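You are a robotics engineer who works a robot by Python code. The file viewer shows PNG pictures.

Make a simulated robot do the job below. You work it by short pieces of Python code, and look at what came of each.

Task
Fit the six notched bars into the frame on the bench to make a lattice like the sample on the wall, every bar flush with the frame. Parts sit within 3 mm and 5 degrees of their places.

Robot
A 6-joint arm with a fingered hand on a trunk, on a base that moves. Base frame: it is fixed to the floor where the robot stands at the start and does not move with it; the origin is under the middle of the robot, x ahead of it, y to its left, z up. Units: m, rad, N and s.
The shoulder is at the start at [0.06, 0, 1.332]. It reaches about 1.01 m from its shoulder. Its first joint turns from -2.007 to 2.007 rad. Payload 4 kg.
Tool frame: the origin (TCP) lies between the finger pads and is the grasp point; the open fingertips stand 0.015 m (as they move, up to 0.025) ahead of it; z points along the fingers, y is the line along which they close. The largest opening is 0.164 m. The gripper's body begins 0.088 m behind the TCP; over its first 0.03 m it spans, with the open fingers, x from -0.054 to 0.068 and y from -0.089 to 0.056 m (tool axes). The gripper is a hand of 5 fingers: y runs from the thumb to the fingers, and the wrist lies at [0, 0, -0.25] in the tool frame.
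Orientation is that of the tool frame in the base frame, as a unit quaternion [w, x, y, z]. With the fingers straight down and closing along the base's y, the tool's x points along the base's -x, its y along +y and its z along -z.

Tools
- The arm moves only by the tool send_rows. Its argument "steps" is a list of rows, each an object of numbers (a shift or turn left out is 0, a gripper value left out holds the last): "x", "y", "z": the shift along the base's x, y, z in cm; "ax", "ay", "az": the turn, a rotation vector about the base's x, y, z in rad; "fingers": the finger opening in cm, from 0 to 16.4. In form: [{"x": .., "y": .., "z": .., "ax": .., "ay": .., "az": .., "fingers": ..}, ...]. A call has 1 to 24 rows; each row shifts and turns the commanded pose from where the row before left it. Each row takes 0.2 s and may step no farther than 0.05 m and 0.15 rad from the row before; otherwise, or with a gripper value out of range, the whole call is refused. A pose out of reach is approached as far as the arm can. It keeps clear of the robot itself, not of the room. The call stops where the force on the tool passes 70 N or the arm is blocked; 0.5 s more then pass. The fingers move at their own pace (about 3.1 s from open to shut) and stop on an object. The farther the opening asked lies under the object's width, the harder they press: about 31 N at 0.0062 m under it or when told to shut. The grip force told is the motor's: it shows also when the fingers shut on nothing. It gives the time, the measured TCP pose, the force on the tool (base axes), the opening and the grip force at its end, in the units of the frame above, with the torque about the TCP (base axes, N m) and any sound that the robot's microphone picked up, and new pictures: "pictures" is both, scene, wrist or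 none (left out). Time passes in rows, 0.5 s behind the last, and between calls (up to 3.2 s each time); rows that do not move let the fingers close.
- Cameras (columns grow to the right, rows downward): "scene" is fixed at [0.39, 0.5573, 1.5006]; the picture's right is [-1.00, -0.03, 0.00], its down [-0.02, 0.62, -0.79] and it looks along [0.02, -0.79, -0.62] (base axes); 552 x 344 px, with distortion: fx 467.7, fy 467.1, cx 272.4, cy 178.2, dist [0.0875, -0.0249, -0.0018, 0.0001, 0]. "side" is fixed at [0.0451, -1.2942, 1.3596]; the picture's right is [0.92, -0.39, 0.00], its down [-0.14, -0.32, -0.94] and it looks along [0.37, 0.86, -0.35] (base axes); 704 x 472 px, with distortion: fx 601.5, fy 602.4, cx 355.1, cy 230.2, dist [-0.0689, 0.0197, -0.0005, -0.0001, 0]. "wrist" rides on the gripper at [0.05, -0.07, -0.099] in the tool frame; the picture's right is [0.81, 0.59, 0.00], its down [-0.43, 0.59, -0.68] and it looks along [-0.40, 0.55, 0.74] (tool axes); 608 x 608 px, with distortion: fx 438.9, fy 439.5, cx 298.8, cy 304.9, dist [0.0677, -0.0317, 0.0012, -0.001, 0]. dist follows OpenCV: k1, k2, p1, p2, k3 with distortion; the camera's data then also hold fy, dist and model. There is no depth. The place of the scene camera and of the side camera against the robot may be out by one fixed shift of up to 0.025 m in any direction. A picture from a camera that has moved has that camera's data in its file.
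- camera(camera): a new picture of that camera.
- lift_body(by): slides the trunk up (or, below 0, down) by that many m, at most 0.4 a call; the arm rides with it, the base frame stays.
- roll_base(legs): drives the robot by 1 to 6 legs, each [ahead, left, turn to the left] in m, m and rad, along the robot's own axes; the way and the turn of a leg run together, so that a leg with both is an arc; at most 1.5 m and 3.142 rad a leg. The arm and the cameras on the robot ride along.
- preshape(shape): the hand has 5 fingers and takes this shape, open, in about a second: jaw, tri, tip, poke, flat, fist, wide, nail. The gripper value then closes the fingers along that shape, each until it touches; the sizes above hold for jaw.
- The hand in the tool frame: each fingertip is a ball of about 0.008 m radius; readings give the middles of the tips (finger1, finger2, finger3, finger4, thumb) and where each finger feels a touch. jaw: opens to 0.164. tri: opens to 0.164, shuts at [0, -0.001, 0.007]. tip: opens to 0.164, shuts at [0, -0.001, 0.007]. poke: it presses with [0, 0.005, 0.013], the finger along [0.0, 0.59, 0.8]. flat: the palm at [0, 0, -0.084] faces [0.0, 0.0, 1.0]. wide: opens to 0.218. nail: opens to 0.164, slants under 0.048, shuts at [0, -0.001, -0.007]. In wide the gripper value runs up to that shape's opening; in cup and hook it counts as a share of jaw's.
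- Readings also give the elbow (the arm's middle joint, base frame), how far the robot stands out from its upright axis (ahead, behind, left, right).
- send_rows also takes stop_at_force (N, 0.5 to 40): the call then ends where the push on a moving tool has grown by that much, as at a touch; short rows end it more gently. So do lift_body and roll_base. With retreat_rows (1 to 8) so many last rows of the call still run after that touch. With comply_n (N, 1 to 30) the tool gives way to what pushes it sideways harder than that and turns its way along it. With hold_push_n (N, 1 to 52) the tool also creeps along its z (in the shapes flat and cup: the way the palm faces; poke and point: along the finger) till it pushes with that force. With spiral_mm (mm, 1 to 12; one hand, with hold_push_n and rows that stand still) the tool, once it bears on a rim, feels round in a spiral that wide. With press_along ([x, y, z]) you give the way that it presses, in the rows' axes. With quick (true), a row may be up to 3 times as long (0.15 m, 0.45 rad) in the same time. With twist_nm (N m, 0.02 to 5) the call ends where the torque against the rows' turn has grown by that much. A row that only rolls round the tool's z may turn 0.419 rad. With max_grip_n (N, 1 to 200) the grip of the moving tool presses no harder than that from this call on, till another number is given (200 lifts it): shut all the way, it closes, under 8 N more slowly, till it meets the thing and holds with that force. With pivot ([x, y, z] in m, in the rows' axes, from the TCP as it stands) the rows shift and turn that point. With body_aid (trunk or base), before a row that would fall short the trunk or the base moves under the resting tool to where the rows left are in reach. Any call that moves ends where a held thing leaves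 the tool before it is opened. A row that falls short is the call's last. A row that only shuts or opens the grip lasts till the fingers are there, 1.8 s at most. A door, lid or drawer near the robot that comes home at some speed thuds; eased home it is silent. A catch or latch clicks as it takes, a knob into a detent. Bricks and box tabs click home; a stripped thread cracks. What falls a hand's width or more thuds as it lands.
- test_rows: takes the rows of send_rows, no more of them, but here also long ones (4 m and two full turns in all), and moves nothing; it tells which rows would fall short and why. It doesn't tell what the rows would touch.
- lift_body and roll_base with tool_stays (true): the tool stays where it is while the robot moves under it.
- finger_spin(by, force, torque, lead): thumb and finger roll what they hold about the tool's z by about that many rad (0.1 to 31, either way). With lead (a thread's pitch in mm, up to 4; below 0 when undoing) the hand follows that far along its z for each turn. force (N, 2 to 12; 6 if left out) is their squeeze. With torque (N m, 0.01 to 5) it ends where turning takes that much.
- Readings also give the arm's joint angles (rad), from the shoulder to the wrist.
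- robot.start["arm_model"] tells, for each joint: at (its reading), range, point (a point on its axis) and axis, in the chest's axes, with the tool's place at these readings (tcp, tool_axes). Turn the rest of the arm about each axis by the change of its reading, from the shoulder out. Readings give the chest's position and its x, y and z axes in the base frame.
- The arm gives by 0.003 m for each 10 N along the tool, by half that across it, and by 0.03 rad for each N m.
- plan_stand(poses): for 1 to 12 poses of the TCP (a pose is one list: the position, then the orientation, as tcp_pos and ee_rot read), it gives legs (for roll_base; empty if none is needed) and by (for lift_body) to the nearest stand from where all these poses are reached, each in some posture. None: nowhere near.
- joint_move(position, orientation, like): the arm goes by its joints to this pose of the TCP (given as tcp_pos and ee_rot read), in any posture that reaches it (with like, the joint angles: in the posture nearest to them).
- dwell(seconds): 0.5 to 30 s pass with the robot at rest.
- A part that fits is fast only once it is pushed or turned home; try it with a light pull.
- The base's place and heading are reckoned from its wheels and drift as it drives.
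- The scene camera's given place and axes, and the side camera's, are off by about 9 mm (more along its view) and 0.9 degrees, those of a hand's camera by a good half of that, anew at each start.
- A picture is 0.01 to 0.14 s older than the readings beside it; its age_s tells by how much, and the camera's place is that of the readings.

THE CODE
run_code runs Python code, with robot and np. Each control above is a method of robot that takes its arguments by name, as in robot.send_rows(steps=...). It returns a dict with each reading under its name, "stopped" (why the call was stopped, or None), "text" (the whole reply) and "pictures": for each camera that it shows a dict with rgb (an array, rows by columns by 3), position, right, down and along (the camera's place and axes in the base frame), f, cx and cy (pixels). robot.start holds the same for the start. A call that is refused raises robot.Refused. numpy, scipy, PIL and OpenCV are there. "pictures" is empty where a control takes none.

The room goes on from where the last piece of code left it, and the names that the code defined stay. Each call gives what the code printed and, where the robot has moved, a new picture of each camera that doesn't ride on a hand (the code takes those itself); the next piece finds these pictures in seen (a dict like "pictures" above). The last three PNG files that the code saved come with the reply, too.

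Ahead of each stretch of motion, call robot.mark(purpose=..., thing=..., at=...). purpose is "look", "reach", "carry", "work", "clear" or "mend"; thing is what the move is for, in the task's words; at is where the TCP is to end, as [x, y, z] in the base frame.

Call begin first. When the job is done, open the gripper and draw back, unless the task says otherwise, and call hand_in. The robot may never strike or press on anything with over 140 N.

Request:
begin()

```text
The code runs in /workdir/runs/start0.
t: 0.0
tcp_pos: [0.2593, -0.4029, 1.1126]
ee_rot: [0.0, 0.0, 1.0, -0.001]
wrist_force: [0.7, 0.3, -0.2]
wrist_torque: [0.02, -0.03, 0.0]
finger_gap: 0.164
grasp_force: 0.0
shape: jaw
fingertips: [[0.0851, -0.0288, 0.0067], [0.0528, 0.0731, 0.0075], [-0.0526, 0.0729, 0.0067], [-0.085, -0.0283, 0.007], [0.0003, -0.0899, 0.0075]]
joint angles: [1.11, 0.356, 0.0, 2.091, 0.0, 0.695, -2.681]
elbow: [0.1306, -0.1426, 1.6489]
trunk travel left (down, up): [-0.86, 0.13]
robot x, y, heading: [-0.0026, -0.0019, -0.0]
stands out: [0.356, 0.308, 0.308, 0.501]
chest position: [0.0002, -0.0017, 1.3318]
chest axes: [[1.0, 0.0, -0.0004], [0.0, 1.0, 0.0006], [0.0004, -0.0006, 1.0]]
at 0 s; pictures: scene, side
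```

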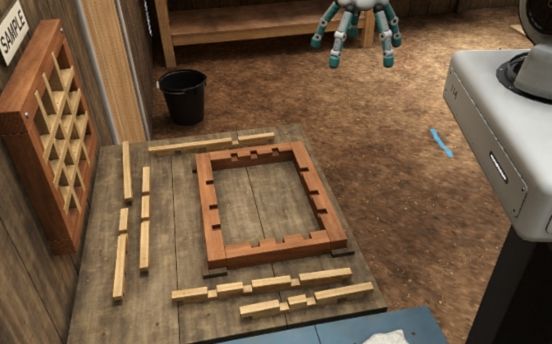

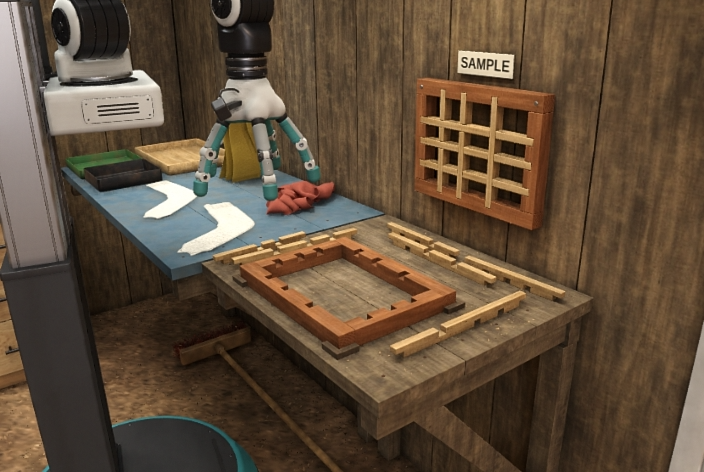

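```python
import cv2, os, pickle
from PIL import Image
print(robot.start.keys())
print(robot.start['text'])
print(robot.start['arm_model'])
for k,v in robot.start['pictures'].items():
    print(k,{a:(b if a!='rgb' else b.shape) for a,b in v.items()})
def up(rgb,box,s,name):
    x0,y0,x1,y1=box
    im=cv2.resize(rgb[y0:y1,x0:x1],None,fx=s,fy=s,interpolation=cv2.INTER_CUBIC)
    Image.fromarray(im).save(name)
P0=robot.start['pictures']
up(P0['scene']['rgb'],(90,110,400,344),4,'a.png')
up(P0['side']['rgb'],(190,200,600,400),3.5,'b.png')
up(P0['side']['rgb'],(400,40,570,240),5,'c.png')
```

```text
dict_keys(['stopped', 'text', 't', 'tcp_pos', 'ee_rot', 'wrist_force', 'wrist_torque', 'finger_gap', 'grasp_force', 'shape', 'fingertips', 'joint angles', 'elbow', 'trunk travel left (down, up)', 'robot x, y, heading', 'stands out', 'chest position', 'chest axes', 'pictures', 'arm_model'])
t: 0.0
tcp_pos: [0.2593, -0.4029, 1.1126]
ee_rot: [0.0, 0.0, 1.0, -0.001]
wrist_force: [0.7, 0.3, -0.2]
wrist_torque: [0.02, -0.03, 0.0]
finger_gap: 0.164
grasp_force: 0.0
shape: jaw
fingertips: [[0.0851, -0.0288, 0.0067], [0.0528, 0.0731, 0.0075], [-0.0526, 0.0729, 0.0067], [-0.085, -0.0283, 0.007], [0.0003, -0.0899, 0.0075]]
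joint angles: [1.11, 0.356, 0.0, 2.091, 0.0, 0.695, -2.681]
elbow: [0.1306, -0.1426, 1.6489]
trunk travel left (down, up): [-0.86, 0.13]
robot x, y, heading: [-0.0026, -0.0019, -0.0]
stands out: [0.356, 0.308, 0.308, 0.501]
chest position: [0.0002, -0.0017, 1.3318]
chest axes: [[1.0, 0.0, -0.0004], [0.0, 1.0, 0.0006], [0.0004, -0.0006, 1.0]]
{'at': [1.11073, 0.3564, 0.0, 2.09073, -0.00017, 0.69464, -2.68152], 'range': [[-1.95477, 1.95477], [-0.31416, 2.70526], [0.0, 0.0], [0.03491, 2.56563], [-2.86234, 2.86234], [-1.41372, 1.41372], [-3.00197, 3.00197]], 'point': [[0.0595, 0.0008, -0.0996], [0.0595, 0.0008, 0.0004], [0.0758, -0.0322, 0.0996], [0.1302, -0.142, 0.3175], [0.1803, -0.243, 0.2431], [0.2585, -0.4008, 0.032], [0.2585, -0.4008, -0.038]], 'axis': [[0.0004, -0.0006, -1.0], [0.896, 0.444, 0.0001], [0.0, 0.0, 0.0], [0.896, 0.444, 0.0001], [0.2845, -0.5739, -0.7679], [0.896, 0.4441, 0.0], [0.0003, -0.0006, -1.0]], 'slides': [False, False, False, False, False, False, False], 'tcp': [0.2585, -0.4009, -0.218], 'tool_axes': [[-1.0, -0.0001, -0.0003], [-0.0001, 1.0, -0.0006], [0.0003, -0.0006, -1.0]]}
scene {'position': array([0.39  , 0.5573, 1.5006]), 'right': array([-0.9995, -0.0308,  0.    ]), 'down': array([-0.0191,  0.6178, -0.7861]), 'along': array([ 0.0242, -0.7857, -0.6181]), 'f': 467.7, 'cx': 272.4, 'cy': 178.2, 'fy': 467.1, 'dist': array([ 0.0875, -0.0249, -0.0018,  0.0001,  0.    ]), 'model': 'radial', 'age_s': 0.043, 'rgb': (344, 552, 3)}
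wrist {'position': array([ 0.2107, -0.4737,  1.2109]), 'right': array([-8.085e-01,  5.883e-01,  2.000e-04]), 'down': array([0.4333, 0.5952, 0.6768]), 'along': array([ 0.3981,  0.5472, -0.7363]), 'f': 438.9, 'cx': 298.8, 'cy': 304.9, 'fy': 439.5, 'dist': array([ 0.0677, -0.0317,  0.0012, -0.001 ,  0.    ]), 'model': 'radial', 'age_s': 0.036, 'rgb': (608, 608, 3)}
side {'position': array([ 0.0451, -1.2942,  1.3596]), 'right': array([ 0.9196, -0.393 ,  0.    ]), 'down': array([-0.1375, -0.3219, -0.9367]), 'along': array([ 0.3681,  0.8614, -0.35  ]), 'f': 601.5, 'cx': 355.1, 'cy': 230.2, 'fy': 602.4, 'dist': array([-0.0689,  0.0197, -0.0005, -0.0001,  0.    ]), 'model': 'radial', 'age_s': 0.083, 'rgb': (472, 704, 3)}
at 0 s; pictures: a.png, b.png, c.png
```

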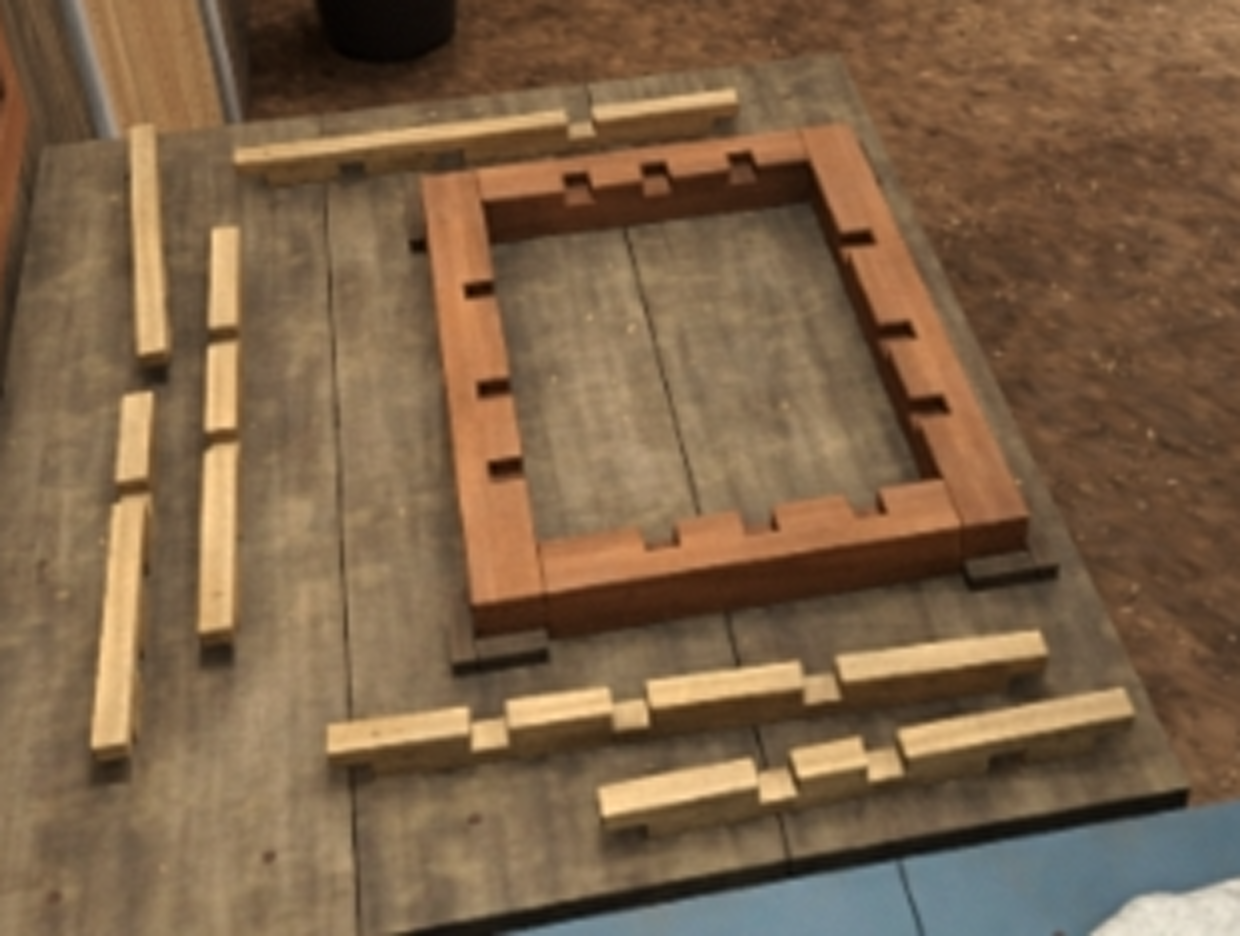

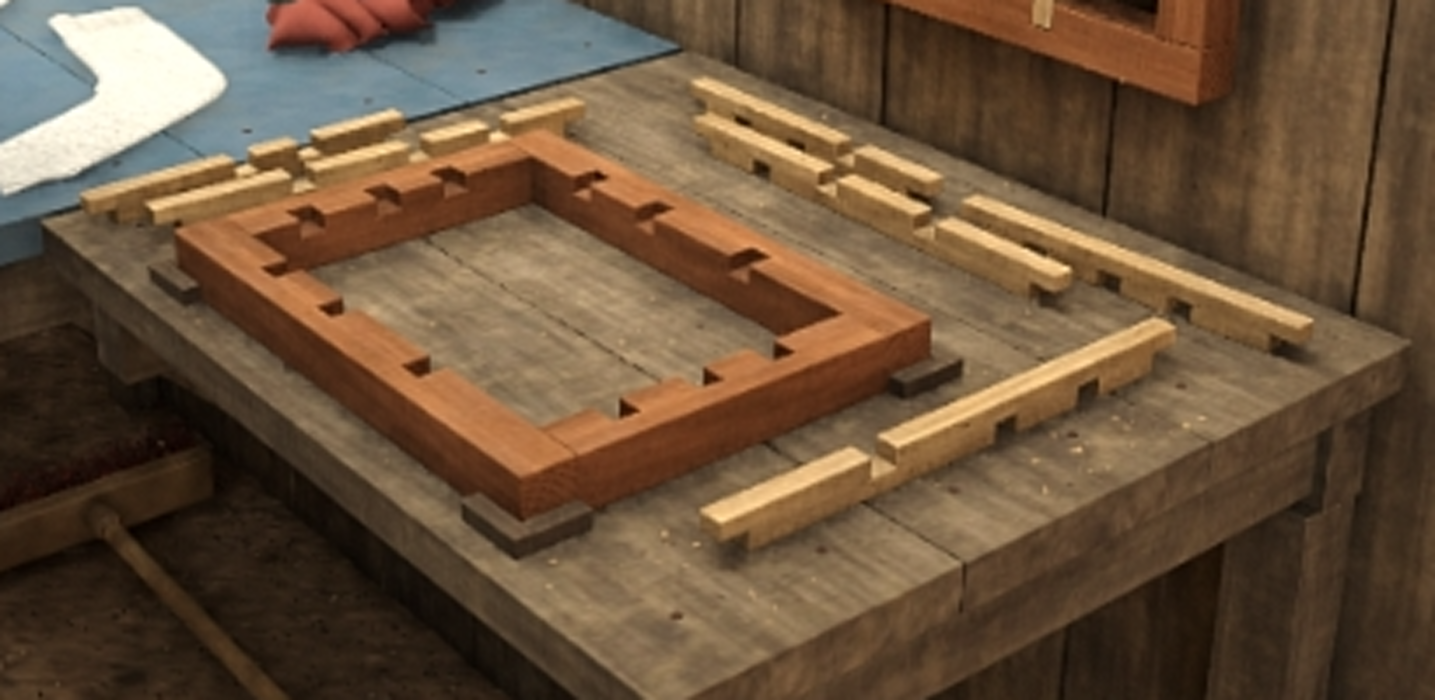

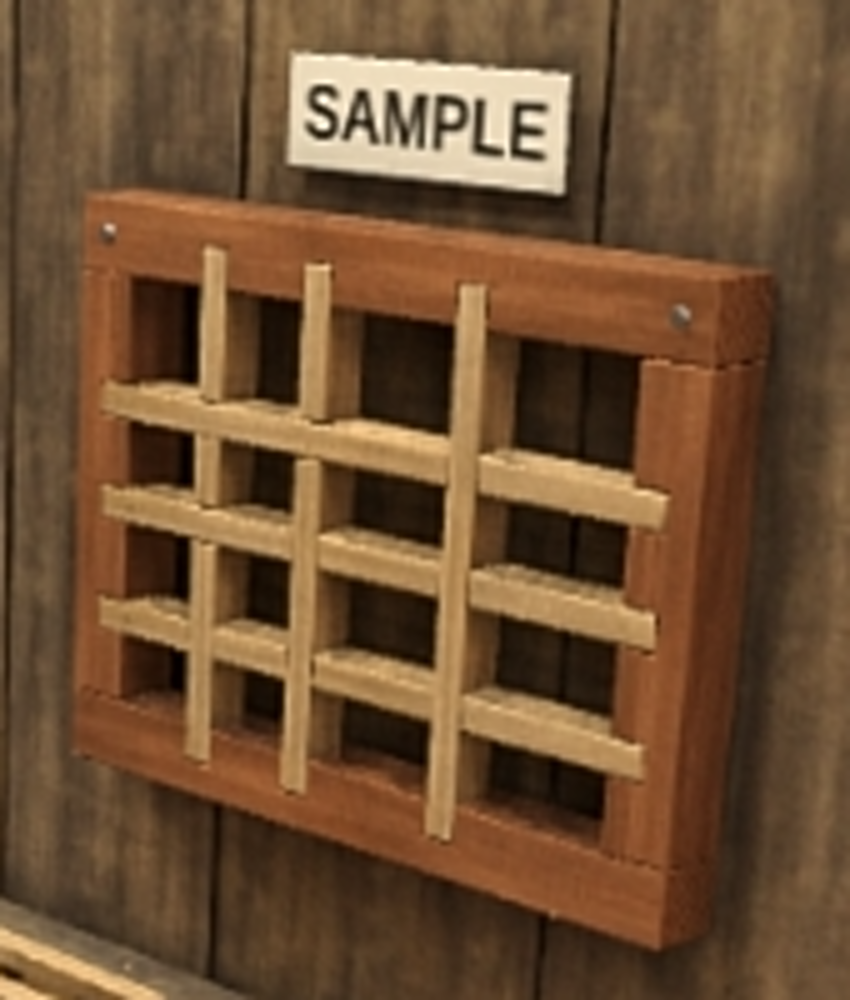

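```python
Image.fromarray(cv2.resize(P0['wrist']['rgb'],None,fx=2,fy=2,interpolation=cv2.INTER_CUBIC)).save('a.png')
up(P0['scene']['rgb'],(0,0,120,270),4,'b.png')
```

```text
at 0 s; pictures: a.png, b.png
```

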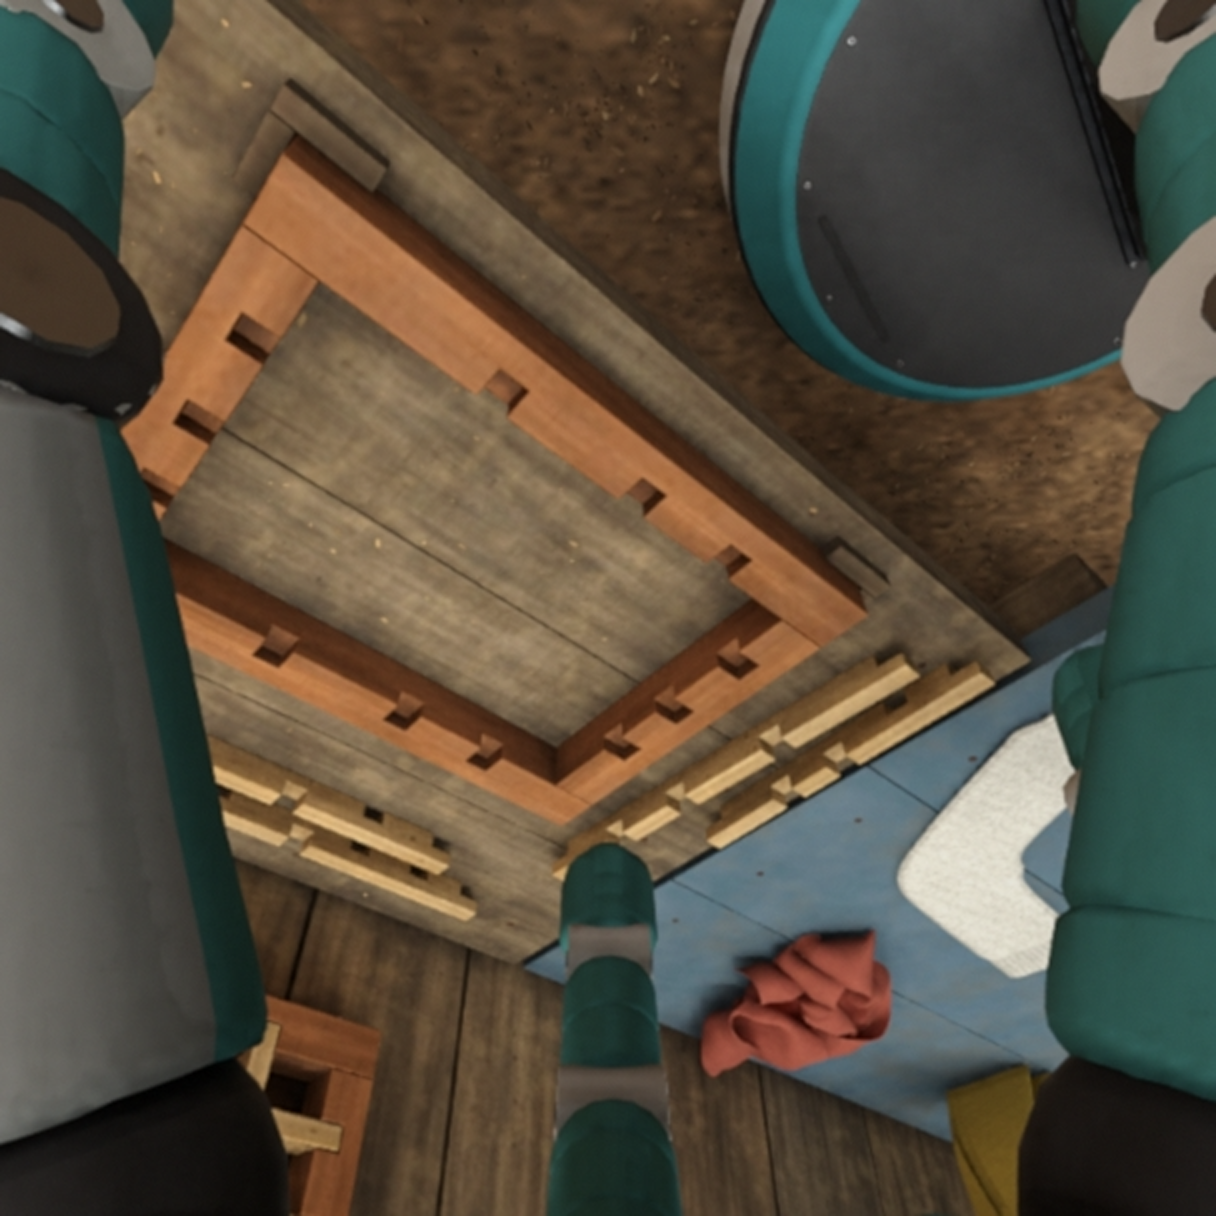

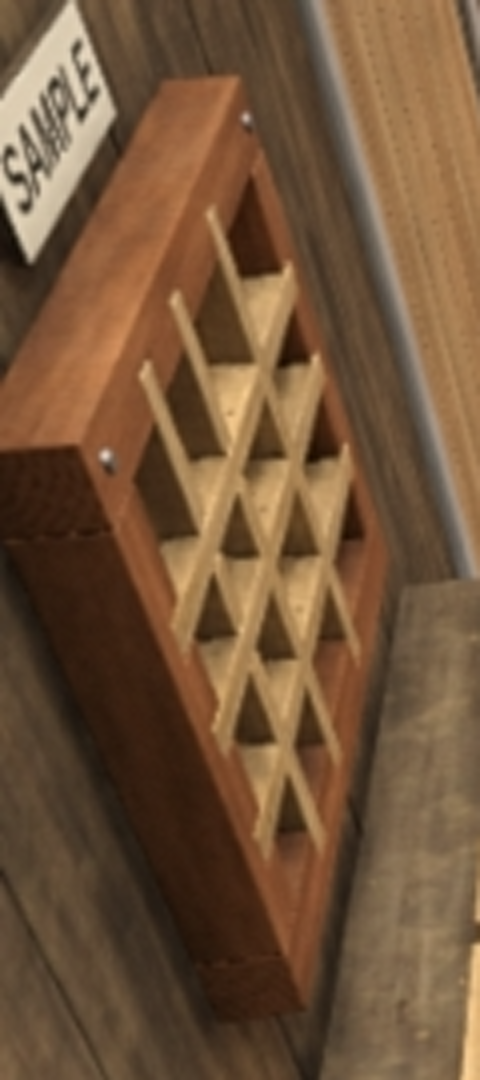

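```python
from scipy.spatial.transform import Rotation as Rot
from scipy.optimize import least_squares
def grab(cam,n=4):
    ims=[];
    for i in range(n):
        r=robot.camera(camera=cam); p=r['pictures'][cam]; ims.append(p['rgb'].astype(np.float32))
    p=dict(p); p['rgb']=np.clip(np.mean(ims,0),0,255).astype(np.uint8); p['f32']=np.mean(ims,0)
    p['tcp']=r.get('tcp_pos'); p['q']=r.get('ee_rot')
    return p
def RC(c): return np.array([c['right'],c['down'],c['along']])
def Kof(c): return np.array([[c['f'],0,c['cx']],[0,c['fy'],c['cy']],[0,0,1]])
def proj(c,X):
    X=np.atleast_2d(np.array(X,float)); Y=(X-c['position'])@RC(c).T
    x=Y[:,0]/Y[:,2]; y=Y[:,1]/Y[:,2]; k1,k2,p1,p2,k3=c['dist']; r2=x*x+y*y
    d=1+k1*r2+k2*r2**2+k3*r2**3
    xd=x*d+2*p1*x*y+p2*(r2+2*x*x); yd=y*d+p1*(r2+2*y*y)+2*p2*x*y
    return np.stack([c['f']*xd+c['cx'],c['fy']*yd+c['cy']],1)
def ray(c,uv):
    uv=np.atleast_2d(np.array(uv,float))
    n=cv2.undistortPointsIter(uv.reshape(-1,1,2),Kof(c),np.array(c['dist']),None,None,(3,50,1e-10)).reshape(-1,2)
    d=np.c_[n,np.ones(len(n))]@np.linalg.inv(RC(c)).T
    return d/np.linalg.norm(d,axis=1)[:,None]
def onz(c,uv,z):
    d=ray(c,uv); t=(z-c['position'][2])/d[:,2]; return c['position']+d*t[:,None]
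def tri(obs):
    A=np.zeros((3,3));b=np.zeros(3)
    for c,uv in obs:
        d=ray(c,uv)[0];M=np.eye(3)-np.outer(d,d);A+=M;b+=M@c['position']
    X=np.linalg.solve(A,b)
    return X,[np.round(proj(c,X)[0]-uv,1) for c,uv in obs]
def un(p,o,s): return (np.array(p,float)+.5)/s-.5+np.array(o)
S0=grab('scene',6);D0=grab('side',6);W0=grab('wrist',6)
print(robot.camera(camera='wrist').keys())
sc=lambda p:un(p,(90,110),4); sd=lambda p:un(p,(190,200),3.5); wr=lambda p:un(p,(0,0),2)
np.set_printoptions(precision=4,suppress=True,linewidth=160)
for n,o in dict(nr=[(S0,sc((848,124))),(D0,sd((522,478))),(W0,wr((283,153)))],
 nl=[(S0,sc((1027,515))),(D0,sd((177,228))),(W0,wr((866,615)))],
 fl=[(S0,sc((473,603))),(D0,sd((543,130))),(W0,wr((563,824)))],
 fr=[(S0,sc((423,176))),(D0,sd((930,320)))]).items():
    print(n,tri(o),tri(o[:2]))
print(W0['position'],W0['tcp'],W0['q'])
up(S0['rgb'],(100,125,290,225),7,'a.png')
up(S0['rgb'],(100,215,390,330),5,'b.png')
up(D0['rgb'],(370,210,580,370),6,'c.png')
```

```text
dict_keys(['stopped', 'text', 'taken', 'pictures'])
nr (array([ 0.3621, -0.46  ,  0.8331]), [array([-6.3, -2.3]), array([-5.1,  0.7]), array([ 9.2, -7.1])]) (array([ 0.3578, -0.4605,  0.8311]), [array([-4.7, -1.7]), array([-7.3,  2.4])])
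nl (array([ 0.2794, -0.1015,  0.8368]), [array([-7.6, -1. ]), array([-2.3, -0.5]), array([ 8.4, -4. ])]) (array([ 0.2741, -0.1022,  0.8358]), [array([-5. , -0.8]), array([-4.6,  0.4])])
fl (array([ 0.5454, -0.0431,  0.8379]), [array([-8. , -4.3]), array([-2.9,  0.6]), array([ 5.7, -4.7])]) (array([ 0.5412, -0.0424,  0.8345]), [array([-5.7, -2.7]), array([-4.6,  2. ])])
fr (array([ 0.625 , -0.4008,  0.8318]), [array([-5.2, -3.7]), array([-6.7,  4.5])]) (array([ 0.625 , -0.4008,  0.8318]), [array([-5.2, -3.7]), array([-6.7,  4.5])])
[ 0.2107 -0.4737  1.2109] None None
at 0 s; pictures: a.png, b.png, c.png
```

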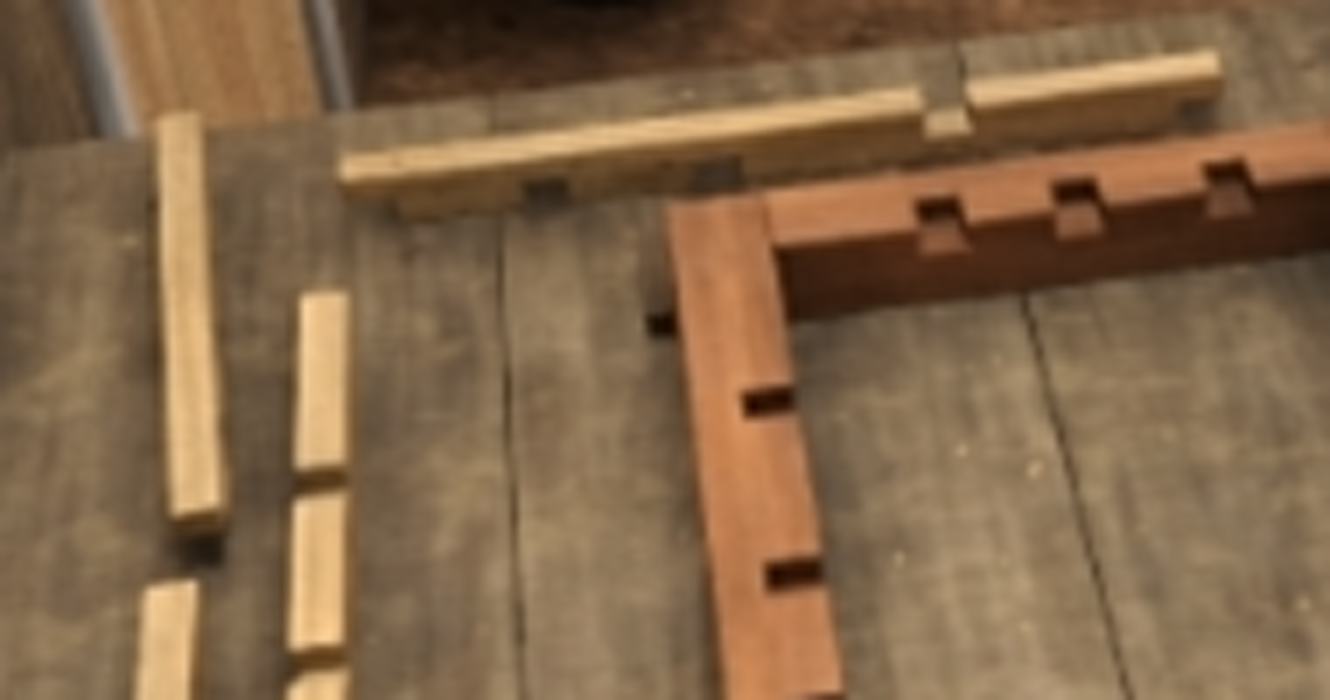

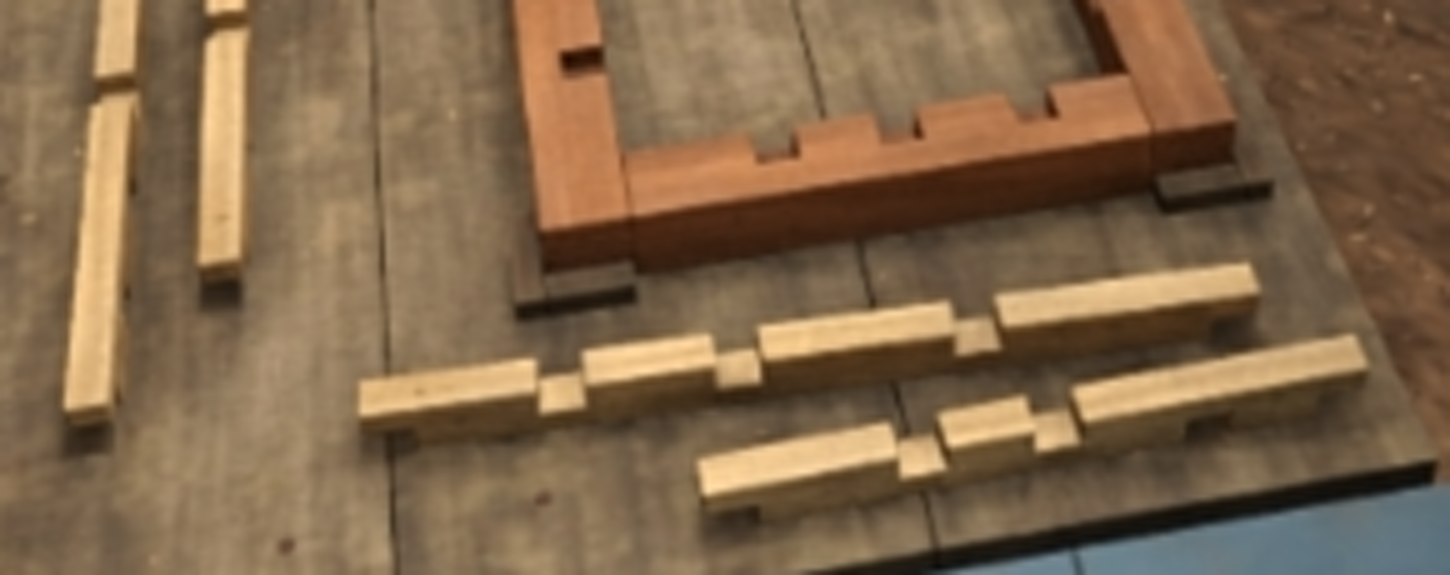

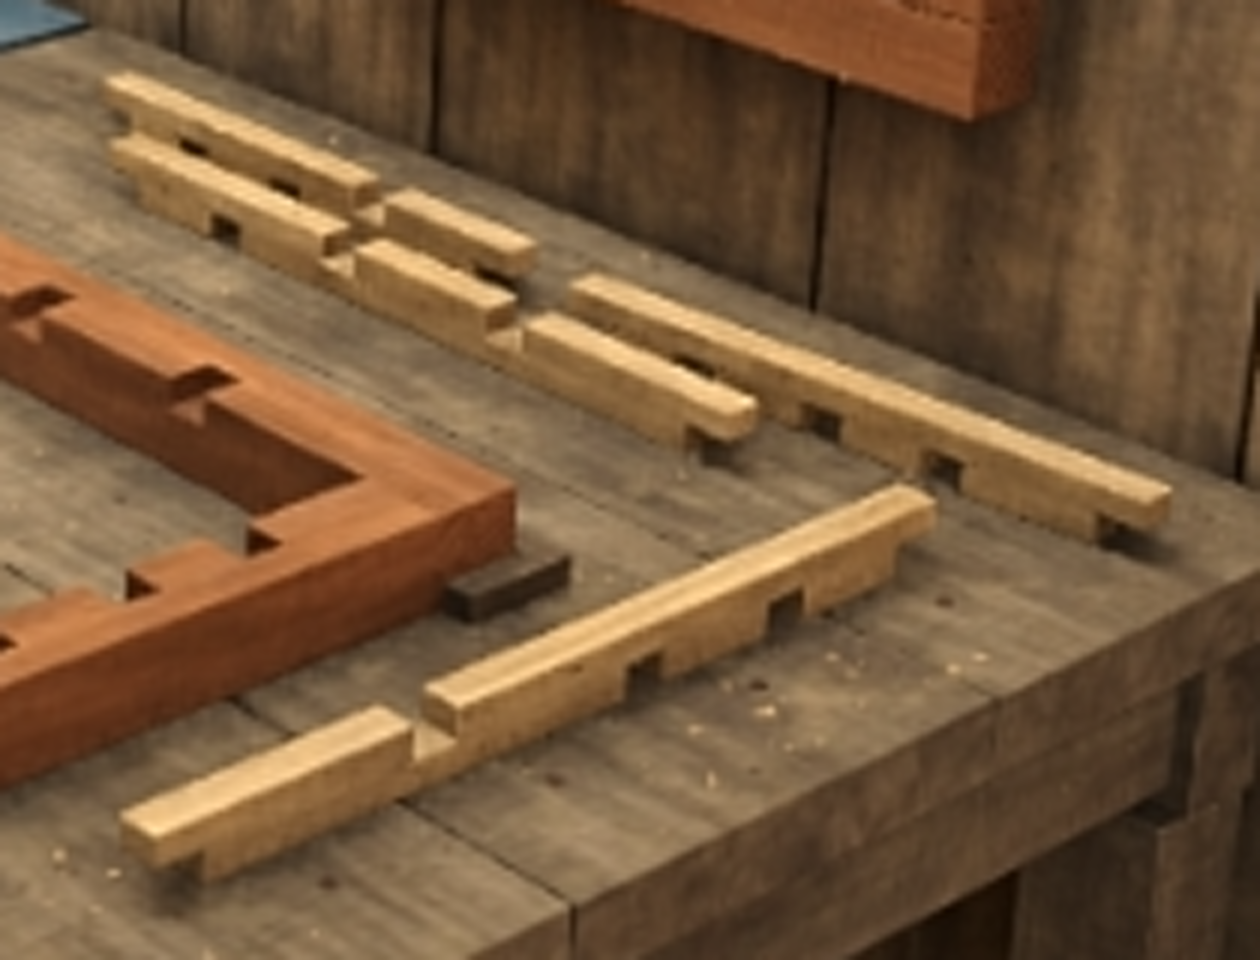

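```python
def Rz(a): return np.array([[np.cos(a),-np.sin(a),0],[np.sin(a),np.cos(a),0],[0,0,1]])
def q2R(q): return Rot.from_quat([q[1],q[2],q[3],q[0]]).as_matrix()
def R2q(R):
    q=Rot.from_matrix(R).as_quat(); return [q[3],q[0],q[1],q[2]]
def corr(c,d,sh=np.zeros(3)):
    # d: shift (cam axes), rotvec (cam axes)
    R=RC(c); U,_,Vt=np.linalg.svd(R); R=U@Vt
    c2=dict(c); c2['position']=c['position']+R.T@d[:3]+sh
    R2=Rot.from_rotvec(d[3:6]).as_matrix()@R
    c2['right'],c2['down'],c2['along']=R2
    return c2
sd6=lambda p:un(p,(370,210),6)
fo=[]  # cam,(su,sv,inner),uv
for cam,f,L in [('S',sc,[((1,-1,0),(423,176)),((-1,-1,0),(848,124)),((-1,1,0),(1027,515)),((1,1,0),(473,603)),((1,-1,1),(484,202)),((-1,-1,1),(808,160)),((-1,1,1),(944,479)),((1,1,1),(539,544))]),
  ('D',sd,[((-1,-1,0),(522,478)),((1,-1,0),(930,320)),((1,1,0),(543,130)),((-1,1,0),(177,228)),((1,-1,1),(838,314)),((-1,-1,1),(545,428)),((1,1,1),(531,156)),((-1,1,1),(253,234))]),
  ('W',wr,[((-1,-1,0),(283,153)),((-1,1,0),(866,615)),((1,1,0),(563,824)),((-1,-1,1),(318,281)),((-1,1,1),(781,619)),((1,1,1),(556,784))])]:
    for k,p in L: fo.append((cam,k,f(p)))
# bars: own axis a; (sa, sb) with b = left of a. L1,S1,L3: a=+x ; L2,S2,S3: a=+y
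bo=[]
for cam,f,L in [('S',sc,[('L1',1,-1,(327,727)),('L1',1,1,(328,755)),('L1',-1,-1,(1040,631)),('L1',-1,1,(1047,653)),
 ('S1',1,-1,(598,790)),('S1',1,1,(604,815)),('S1',-1,-1,(1122,688)),('S1',-1,1,(1134,710)),
 ('L3',1,-1,(234,150)),('L3',1,1,(235,165)),('L3',-1,-1,(737,90)),('L3',-1,1,(739,104)),
 ('L2',-1,-1,(212,228)),('L2',-1,1,(238,227)),('L2',1,-1,(199,633)),('L2',1,1,(232,631)),
 ('S2',-1,-1,(122,393)),('S2',-1,1,(153,391)),('S2',1,-1,(92,749)),('S2',1,1,(130,746)),
 ('S3',-1,-1,(130,127)),('S3',-1,1,(154,125)),('S3',1,-1,(138,356)),('S3',1,1,(167,353))]),
 ('D',sd6,[('L3',-1,1,(122,818)),('L3',-1,-1,(157,840)),('L3',1,1,(897,484)),('L3',1,-1,(935,502)),
 ('S3',1,1,(569,283)),('S3',1,-1,(592,273)),('S3',-1,1,(1143,503)),('S3',-1,-1,(1171,490)),
 ('L2',1,1,(108,146)),('L2',1,-1,(133,136)),('L2',-1,1,(728,412)),('L2',-1,-1,(756,398)),
 ('S2',1,1,(105,80)),('S2',1,-1,(128,71)),('S2',-1,1,(510,254)),('S2',-1,-1,(536,242))])]:
    for n,a,b,p in L: bo.append((cam,n,a,b,f(p)))
# fingertips in the fixed cameras (rough)
ft=np.array(robot.start['fingertips'])@q2R(robot.start['ee_rot']).T+robot.start['tcp_pos']
print(ft,proj(S0,ft),proj(D0,ft))
names=['L1','S1','L2','S2','L3','S3']
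def unpack(x):
    d=dict(S=x[0:6],D=x[6:12],W=x[12:18],sh=x[18:21],F=x[21:25],dim=x[25:28],b=x[28:32],bars=x[32:50].reshape(6,3)); return d
def res(x):
    p=unpack(x); C=dict(S=corr(S0,p['S'],p['sh']),D=corr(D0,p['D'],p['sh']),W=corr(W0,p['W']))
    r=[]
    for cam,(su,sv,i),uv in fo:
        X=Rz(p['F'][3])@np.array([su*(p['dim'][0]-i*p['dim'][2]),sv*(p['dim'][1]-i*p['dim'][2]),0])+p['F'][:3]
        r+=list((proj(C[cam],X)[0]-uv)/.5)
    for cam,n,a,b,uv in bo:
        B=p['bars'][names.index(n)]
        X=Rz(B[2])@np.array([a*p['b'][0 if n[0]=='L' else 1]/2,b*p['b'][2]/2,0])+[B[0],B[1],p['b'][3]]
        r+=list((proj(C[cam],X)[0]-uv)/.5)
    for k,s,t in(('S',.006,.009),('D',.006,.009),('W',.003,.005)): r+=list(p[k][:3]/s)+list(p[k][3:]/t)
    r+=list(p['sh']/.012)
    return np.array(r)
x0=np.r_[np.zeros(21),.45,-.25,.833,.22,.137,.184,.035,.33,.24,.014,.825, .43,0,.2,.73,-.2,1.7, .73,-.2,1.7,.77,-.1,1.7,.55,-.48,.2,.82,-.35,1.7]
x0[35:38]=[.37,.05,.25]
s=least_squares(res,x0); p=unpack(s.x)
for k,v in p.items(): print(k,v)
print(np.round(s.fun[:-21]*.5,1))
up(S0['rgb'],(295,0,420,80),8,'a.png'); up(D0['rgb'],(180,60,340,210),6,'b.png')
```

```text
[[ 0.1742 -0.4317  1.106 ]
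 [ 0.2065 -0.3298  1.105 ]
 [ 0.3119 -0.33    1.1058]
 [ 0.3443 -0.4312  1.1057]
 [ 0.259  -0.4928  1.1053]] [[387.2394  39.8611]
 [378.6809  60.4792]
 [325.2679  59.7575]
 [307.6304  39.769 ]
 [344.8498  29.4325]] [[205.0947 190.7546]
 [214.0639 172.5384]
 [276.287  165.6189]
 [314.2738 178.4143]
 [272.3306 195.7335]]
S [-0.0037 -0.0036 -0.0025 -0.0072  0.0133 -0.012 ]
D [-0.0032  0.0032  0.0022  0.0042 -0.0017 -0.0122]
W [-0.0001 -0.0005 -0.0003 -0.008  -0.004   0.0035]
sh [0.0046 0.0081 0.0027]
F [ 0.4608 -0.2527  0.8355  0.2299]
dim [0.1377 0.1837 0.0345]
b [0.3342 0.245  0.015  0.823 ]
bars [[ 0.4469 -0.0034  0.1922]
 [ 0.3662  0.0286  0.2573]
 [ 0.7163 -0.1976  1.805 ]
 [ 0.7361 -0.0869  1.8037]
 [ 0.6055 -0.4771  0.2313]
 [ 0.8026 -0.3577  1.868 ]]
[ 0.2  0.1  0.1 -0.   0.2  0.5  0.6  0.4 -0.  -0.3  0.2 -0.1 -0.7  0.3  0.1 -0.5  0.5 -0.3  0.1 -0.3 -0.1 -0.3  0.2  0.7  1.1  0.1 -1.4 -0.2 -0.1 -0.1  0.4
  0.1 -0.6  0.3  0.4 -0.  -0.3 -0.   0.5 -0.2  0.   0.1 -0.1 -0.4  0.2  0.2 -0.2 -0.2 -0.3 -0.3  0.3  0.2 -0.1 -0.4 -0.2  0.4  0.  -0.5  0.3  0.3  0.1  0.2
 -0.2 -0.4 -0.4  0.2  0.1 -0.4  0.   0.6 -0.2  0.1  0.3  0.4  0.1 -0.5  0.5  0.7 -0.2  0.2  0.1  0.1 -0.6 -0.7  0.   0.1 -0.1 -0.2 -0.1 -0.  -0.4 -0.5 -0.1
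 -0.1 -0.1  0.1  0.1  0.2 -0.2 -0.2 -0.5  0.2  0.   0.1  0.2  0.1 -0.3 -0.1 -0.  -0.7  0.4 -0.4 -0.1  0.3  0.1  0.7 -0.6  0.  -0.   0.3  0.1 -0.2  0.3  0.2]
at 0 s; pictures: a.png, b.png
```

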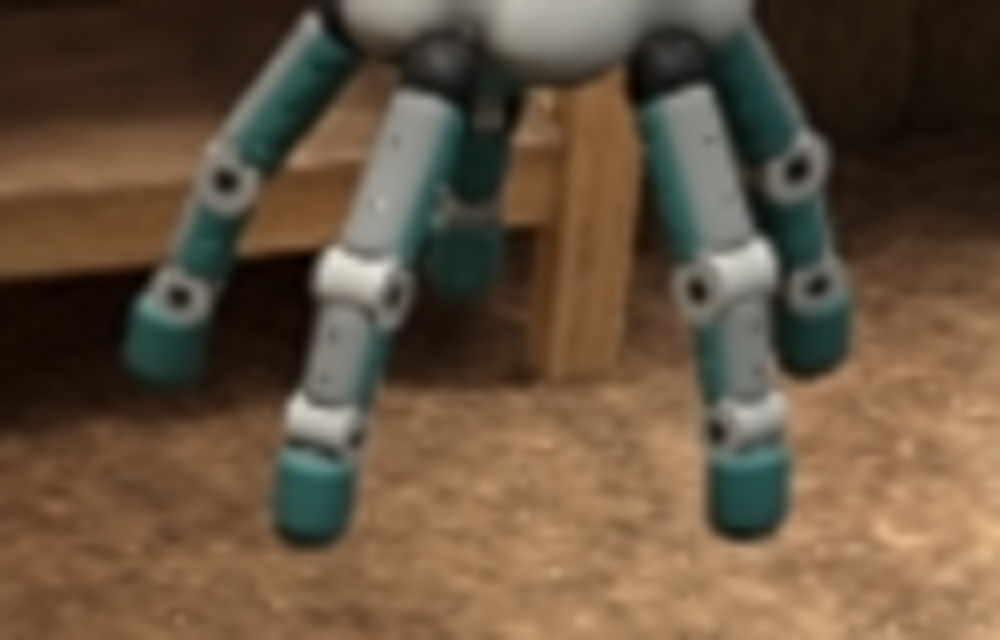

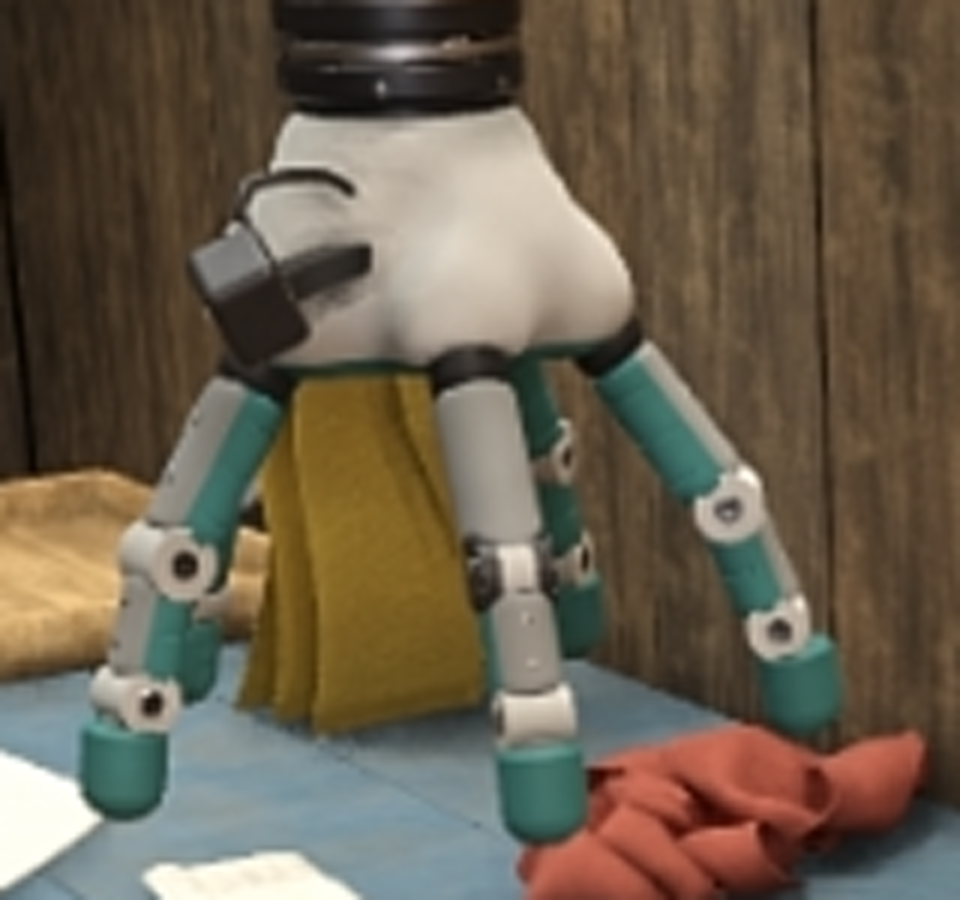

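```python
C=dict(S=corr(S0,p['S'],p['sh']),D=corr(D0,p['D'],p['sh']),W=corr(W0,p['W']))
def rect(c,O,A,B,ra,rb,s):
    a=np.arange(ra[0],ra[1],1/s); b=np.arange(rb[1],rb[0],-1/s)
    aa,bb=np.meshgrid(a,b); X=O+aa[...,None]*A+bb[...,None]*B
    uv=proj(c,X.reshape(-1,3)).reshape(aa.shape+(2,)).astype(np.float32)
    return cv2.remap(c['rgb'],uv[...,0],uv[...,1],cv2.INTER_CUBIC)
RF=Rz(p['F'][3])
def fl(X): return (X-p['F'][:3])@RF
for n,pts in dict(right=[(565,175),(589,173),(642,165),(666,163),(728,154),(752,152)],far=[(464,285),(465,296),(477,383),(478,395),(488,461),(490,474)],near=[(872,231),(875,240),(911,323),(915,334),(945,398),(950,409)],left=[(646,548),(679,545),(745,533),(775,529),(851,517),(884,513)]).items():
    print(n,fl(onz(C['S'],[sc(q) for q in pts],p['F'][2]))[:,:2].T*1000)
rows=[]
for n in names:
    B=p['bars'][names.index(n)]; R=Rz(B[2])
    for k in 'SDW':
        O=np.array([B[0],B[1],p['b'][3]]); sgn=np.sign((C[k]['position']-O)@R[:,1])
        if (n,k) in [('L1','S'),('S1','S'),('L3','S'),('L3','D'),('L2','D'),('S2','D'),('S3','D'),('L2','W'),('S2','W'),('S1','W')]:
            im=rect(C[k],O+sgn*R[:,1]*.0075,R[:,0],np.array([0,0,1.]),(-.18,.18),(-.033,.005),3500)
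            im=im.copy()
            for t in range(-18,18): cv2.line(im,(int((t*.01+.18)*3500),0),(int((t*.01+.18)*3500),8 if t%5 else 18),(255,255,255),1)
            cv2.putText(im,n+k,(2,40),0,.7,(0,255,255),2); rows.append(im)
Image.fromarray(np.vstack(rows)).save('a.png')
Image.fromarray(np.hstack([rect(C[k],p['F'][:3],-RF[:,1],RF[:,0],(-.2,.2),(-.15,.15),2000) for k in 'SW'])).save('b.png')
```

```text
right [[  50.6286   35.5212    1.3847  -13.8875  -54.346   -69.7856]
 [-166.1102 -165.0107 -166.522  -165.3995 -166.7368 -165.5884]]
far [[122.5099 122.8161 122.8688 123.219  122.7454 122.638 ]
 [-66.6717 -56.1453  22.3374  32.3982  85.5657  95.5315]]
near [[-123.1012 -122.5574 -122.4191 -121.9778 -123.0438 -123.1348]
 [ -66.3449  -57.1549   23.38     33.2875   88.9062   97.9849]]
left [[ 52.2046  35.9288   2.4071 -12.757  -51.754  -68.607 ]
 [164.6033 166.0583 164.9257 165.3782 165.2348 165.9824]]
at 0 s; pictures: a.png, b.png
```

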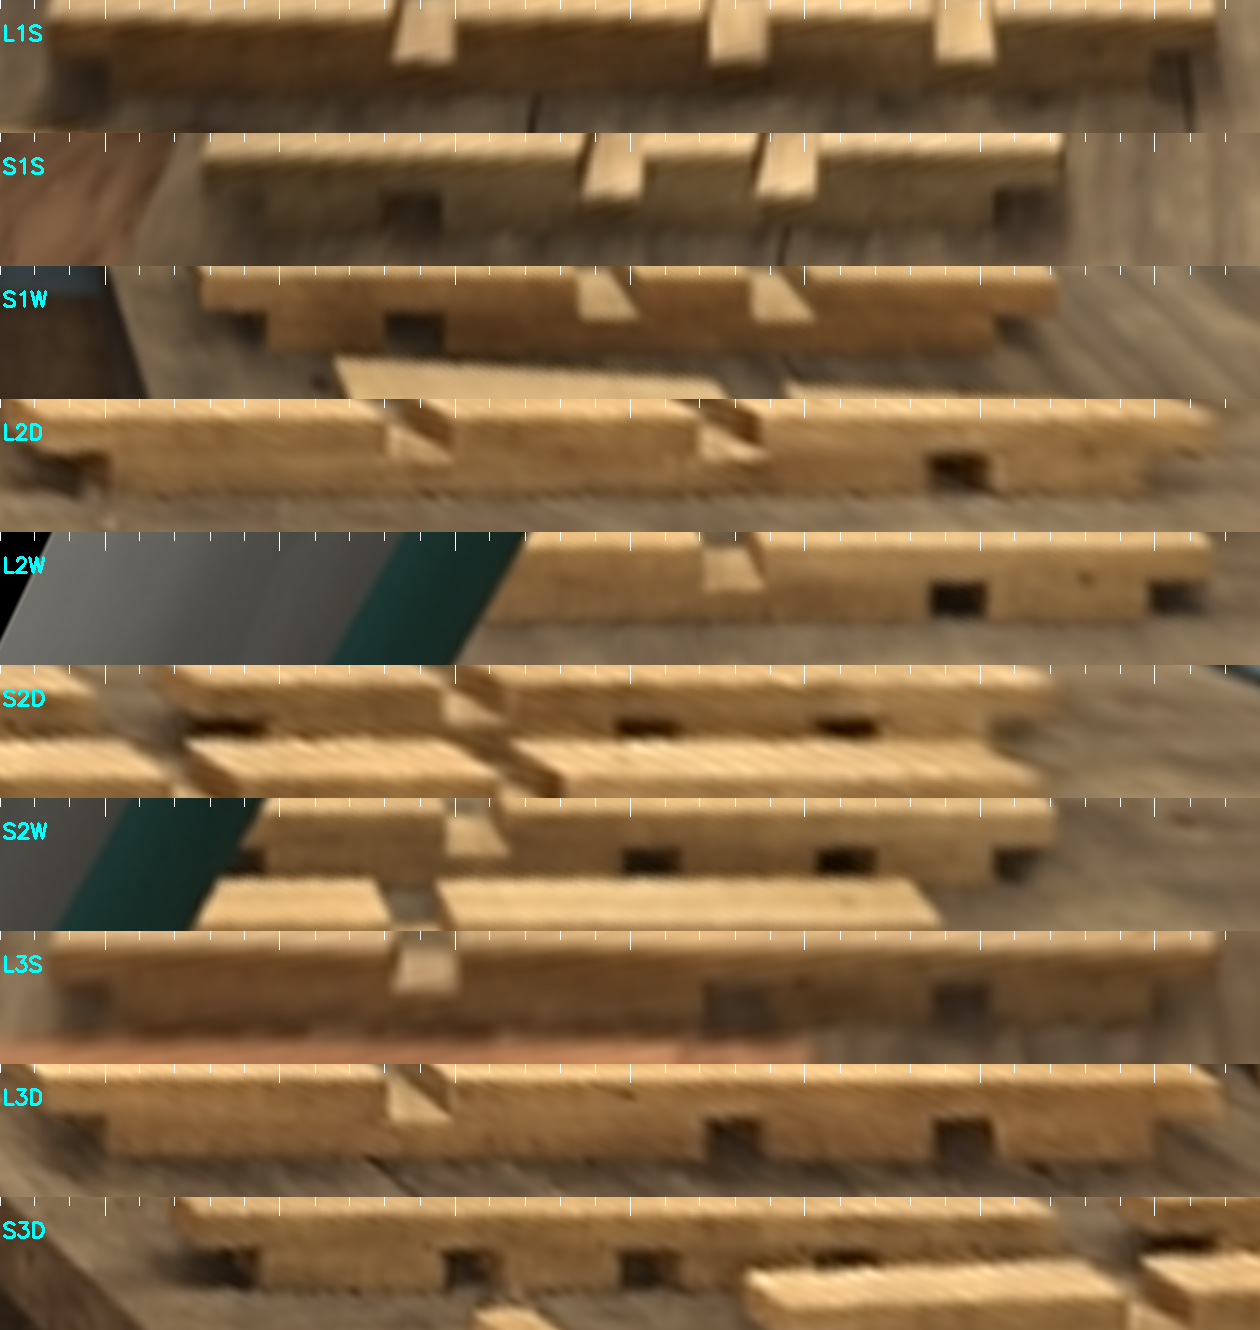

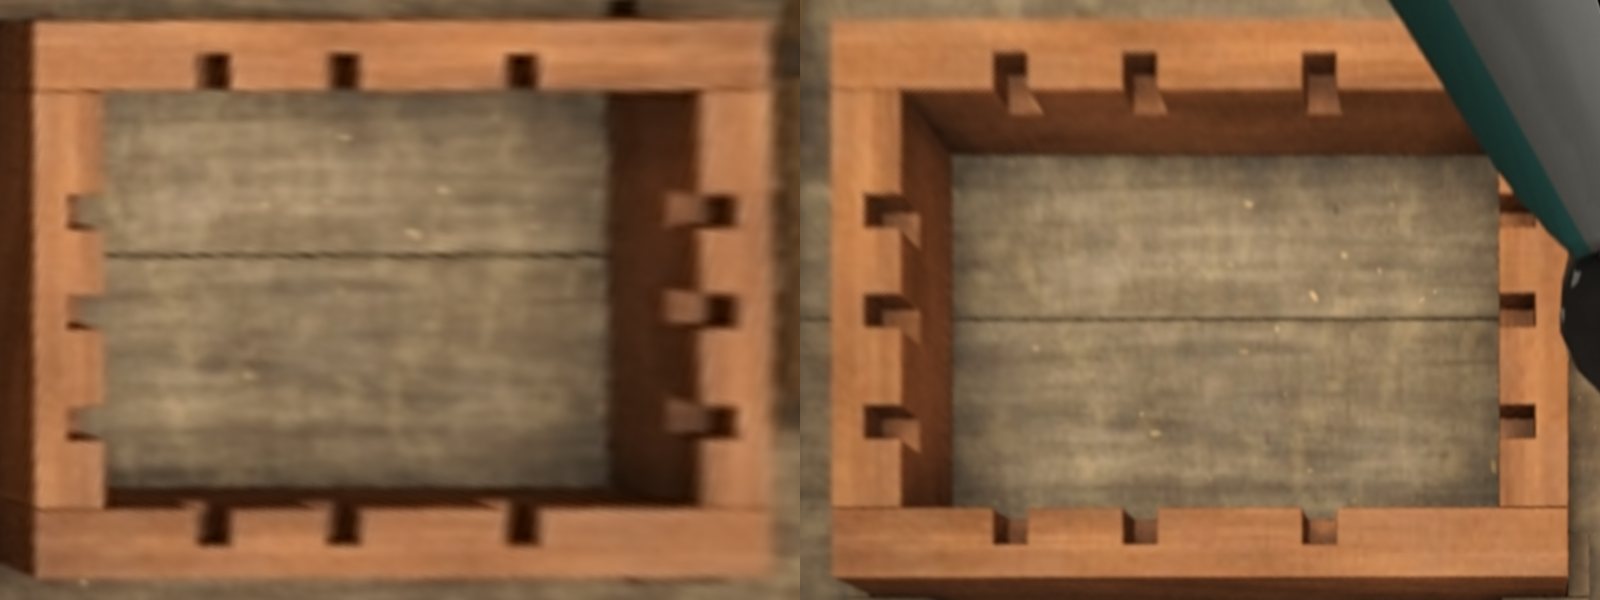

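```python
def toolR(psi): return Rz(psi)@np.diag([-1.,1,-1])
print('broom',onz(C['D'],[(178,362),(250,343),(218,349),(335,470)],0.03), )
print('broom F',fl(onz(C['D'],[(178,362),(250,343),(218,349),(335,470)],0.03)))
zt=p['b'][3]-.022
T=np.vstack([onz(C['S'],[sc((838,53)),sc((1187,790)),sc((43,146))],zt),onz(C['D'],[(377,403),(592,297),(386,215),(202,263)],zt)])
print('table',T,fl(T))
for n,o in dict(tl=[(C['S'],un((82,445),(0,0),4)),(C['D'],un((87,195),(400,40),5))],tr=[(C['S'],un((239,76),(0,0),4)),(C['D'],un((720,283),(400,40),5))],bl=[(C['S'],un((305,1010),(0,0),4)),(C['D'],un((73,752),(400,40),5))]).items():
    X,e=tri(o); print(n,X,fl(X),e)
for n in names: B=p['bars'][names.index(n)]; print(n,fl(np.r_[B[:2],.823]),np.degrees(B[2]-p['F'][3]))
th=p['F'][3]
tgt=dict(L1=(-.0615,0),L2=(-.0055,0),L3=(.0435,0),S1=(0,.0935),S2=(0,.0295),S3=(0,-.06))
pk=dict(L1=-np.pi,S1=-np.pi,L2=-np.pi,S2=-np.pi,L3=-np.pi,S3=-np.pi)
pl=dict(L1=th-np.pi/2,L2=th-np.pi/2,L3=th-np.pi/2,S1=th-np.pi,S2=th,S3=th)
poses=[]
for n in names:
    B=p['bars'][names.index(n)]
    poses.append([B[0],B[1],.82]+R2q(toolR(B[2]+pk[n])))
    X=RF@np.r_[tgt[n],0]+p['F'][:3]; poses.append(list(X)+R2q(toolR(pl[n])))
r=robot.plan_stand(poses=[[float(v) for v in q] for q in poses]); print(r['text'])
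up(D0['rgb'],(60,240,620,472),2.5,'a.png')
```

```text
broom [[0.1981 0.878  0.03  ]
 [0.4996 0.9025 0.03  ]
 [0.3659 0.9103 0.03  ]
 [0.5523 0.0694 0.03  ]]
broom F [[ 0.0018  1.1608 -0.8055]
 [ 0.3009  1.116  -0.8055]
 [ 0.1725  1.154  -0.8055]
 [ 0.1624  0.2927 -0.8055]]
table [[ 0.3731 -0.6093  0.801 ]
 [ 0.2241  0.0302  0.801 ]
 [ 0.9118 -0.4822  0.801 ]
 [ 0.3681 -0.612   0.801 ]
 [ 0.911  -0.4839  0.801 ]
 [ 0.7549  0.1433  0.801 ]
 [ 0.2222  0.0238  0.801 ]] [[-0.1667 -0.3273 -0.0346]
 [-0.166   0.3294 -0.0346]
 [ 0.3869 -0.3263 -0.0346]
 [-0.1722 -0.3288 -0.0346]
 [ 0.3856 -0.3277 -0.0346]
 [ 0.3766  0.3186 -0.0346]
 [-0.1693  0.3236 -0.0346]]
tl [0.7668 0.0063 1.1877] [0.3569 0.1824 0.3522] [array([-0.4, -0.5]), array([-0.2,  0.3])]
tr [ 0.8509 -0.3502  1.1879] [ 0.3576 -0.1838  0.3523] [array([0.1, 0.1]), array([ 0. , -0.1])]
bl [0.7674 0.0074 0.9098] [0.3578 0.1833 0.0743] [array([0.1, 0.1]), array([ 0.1, -0.1])]
L1 [ 0.0433  0.2459 -0.0125] -2.159660654517492
S1 [-0.028   0.2954 -0.0125] 1.5692054472517731
L2 [ 0.2614 -0.0045 -0.0125] 90.24673011440402
S2 [ 0.3058  0.0987 -0.0125] 90.17194179030196
L3 [ 0.0898 -0.2514 -0.0125] 0.08451255137084754
S3 [ 0.3089 -0.1801 -0.0125] 93.85673022272553
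legs: [[0.15, -0.15, 0.0]]
by: 0.0
at 0 s; pictures: scene, side, a.png
```

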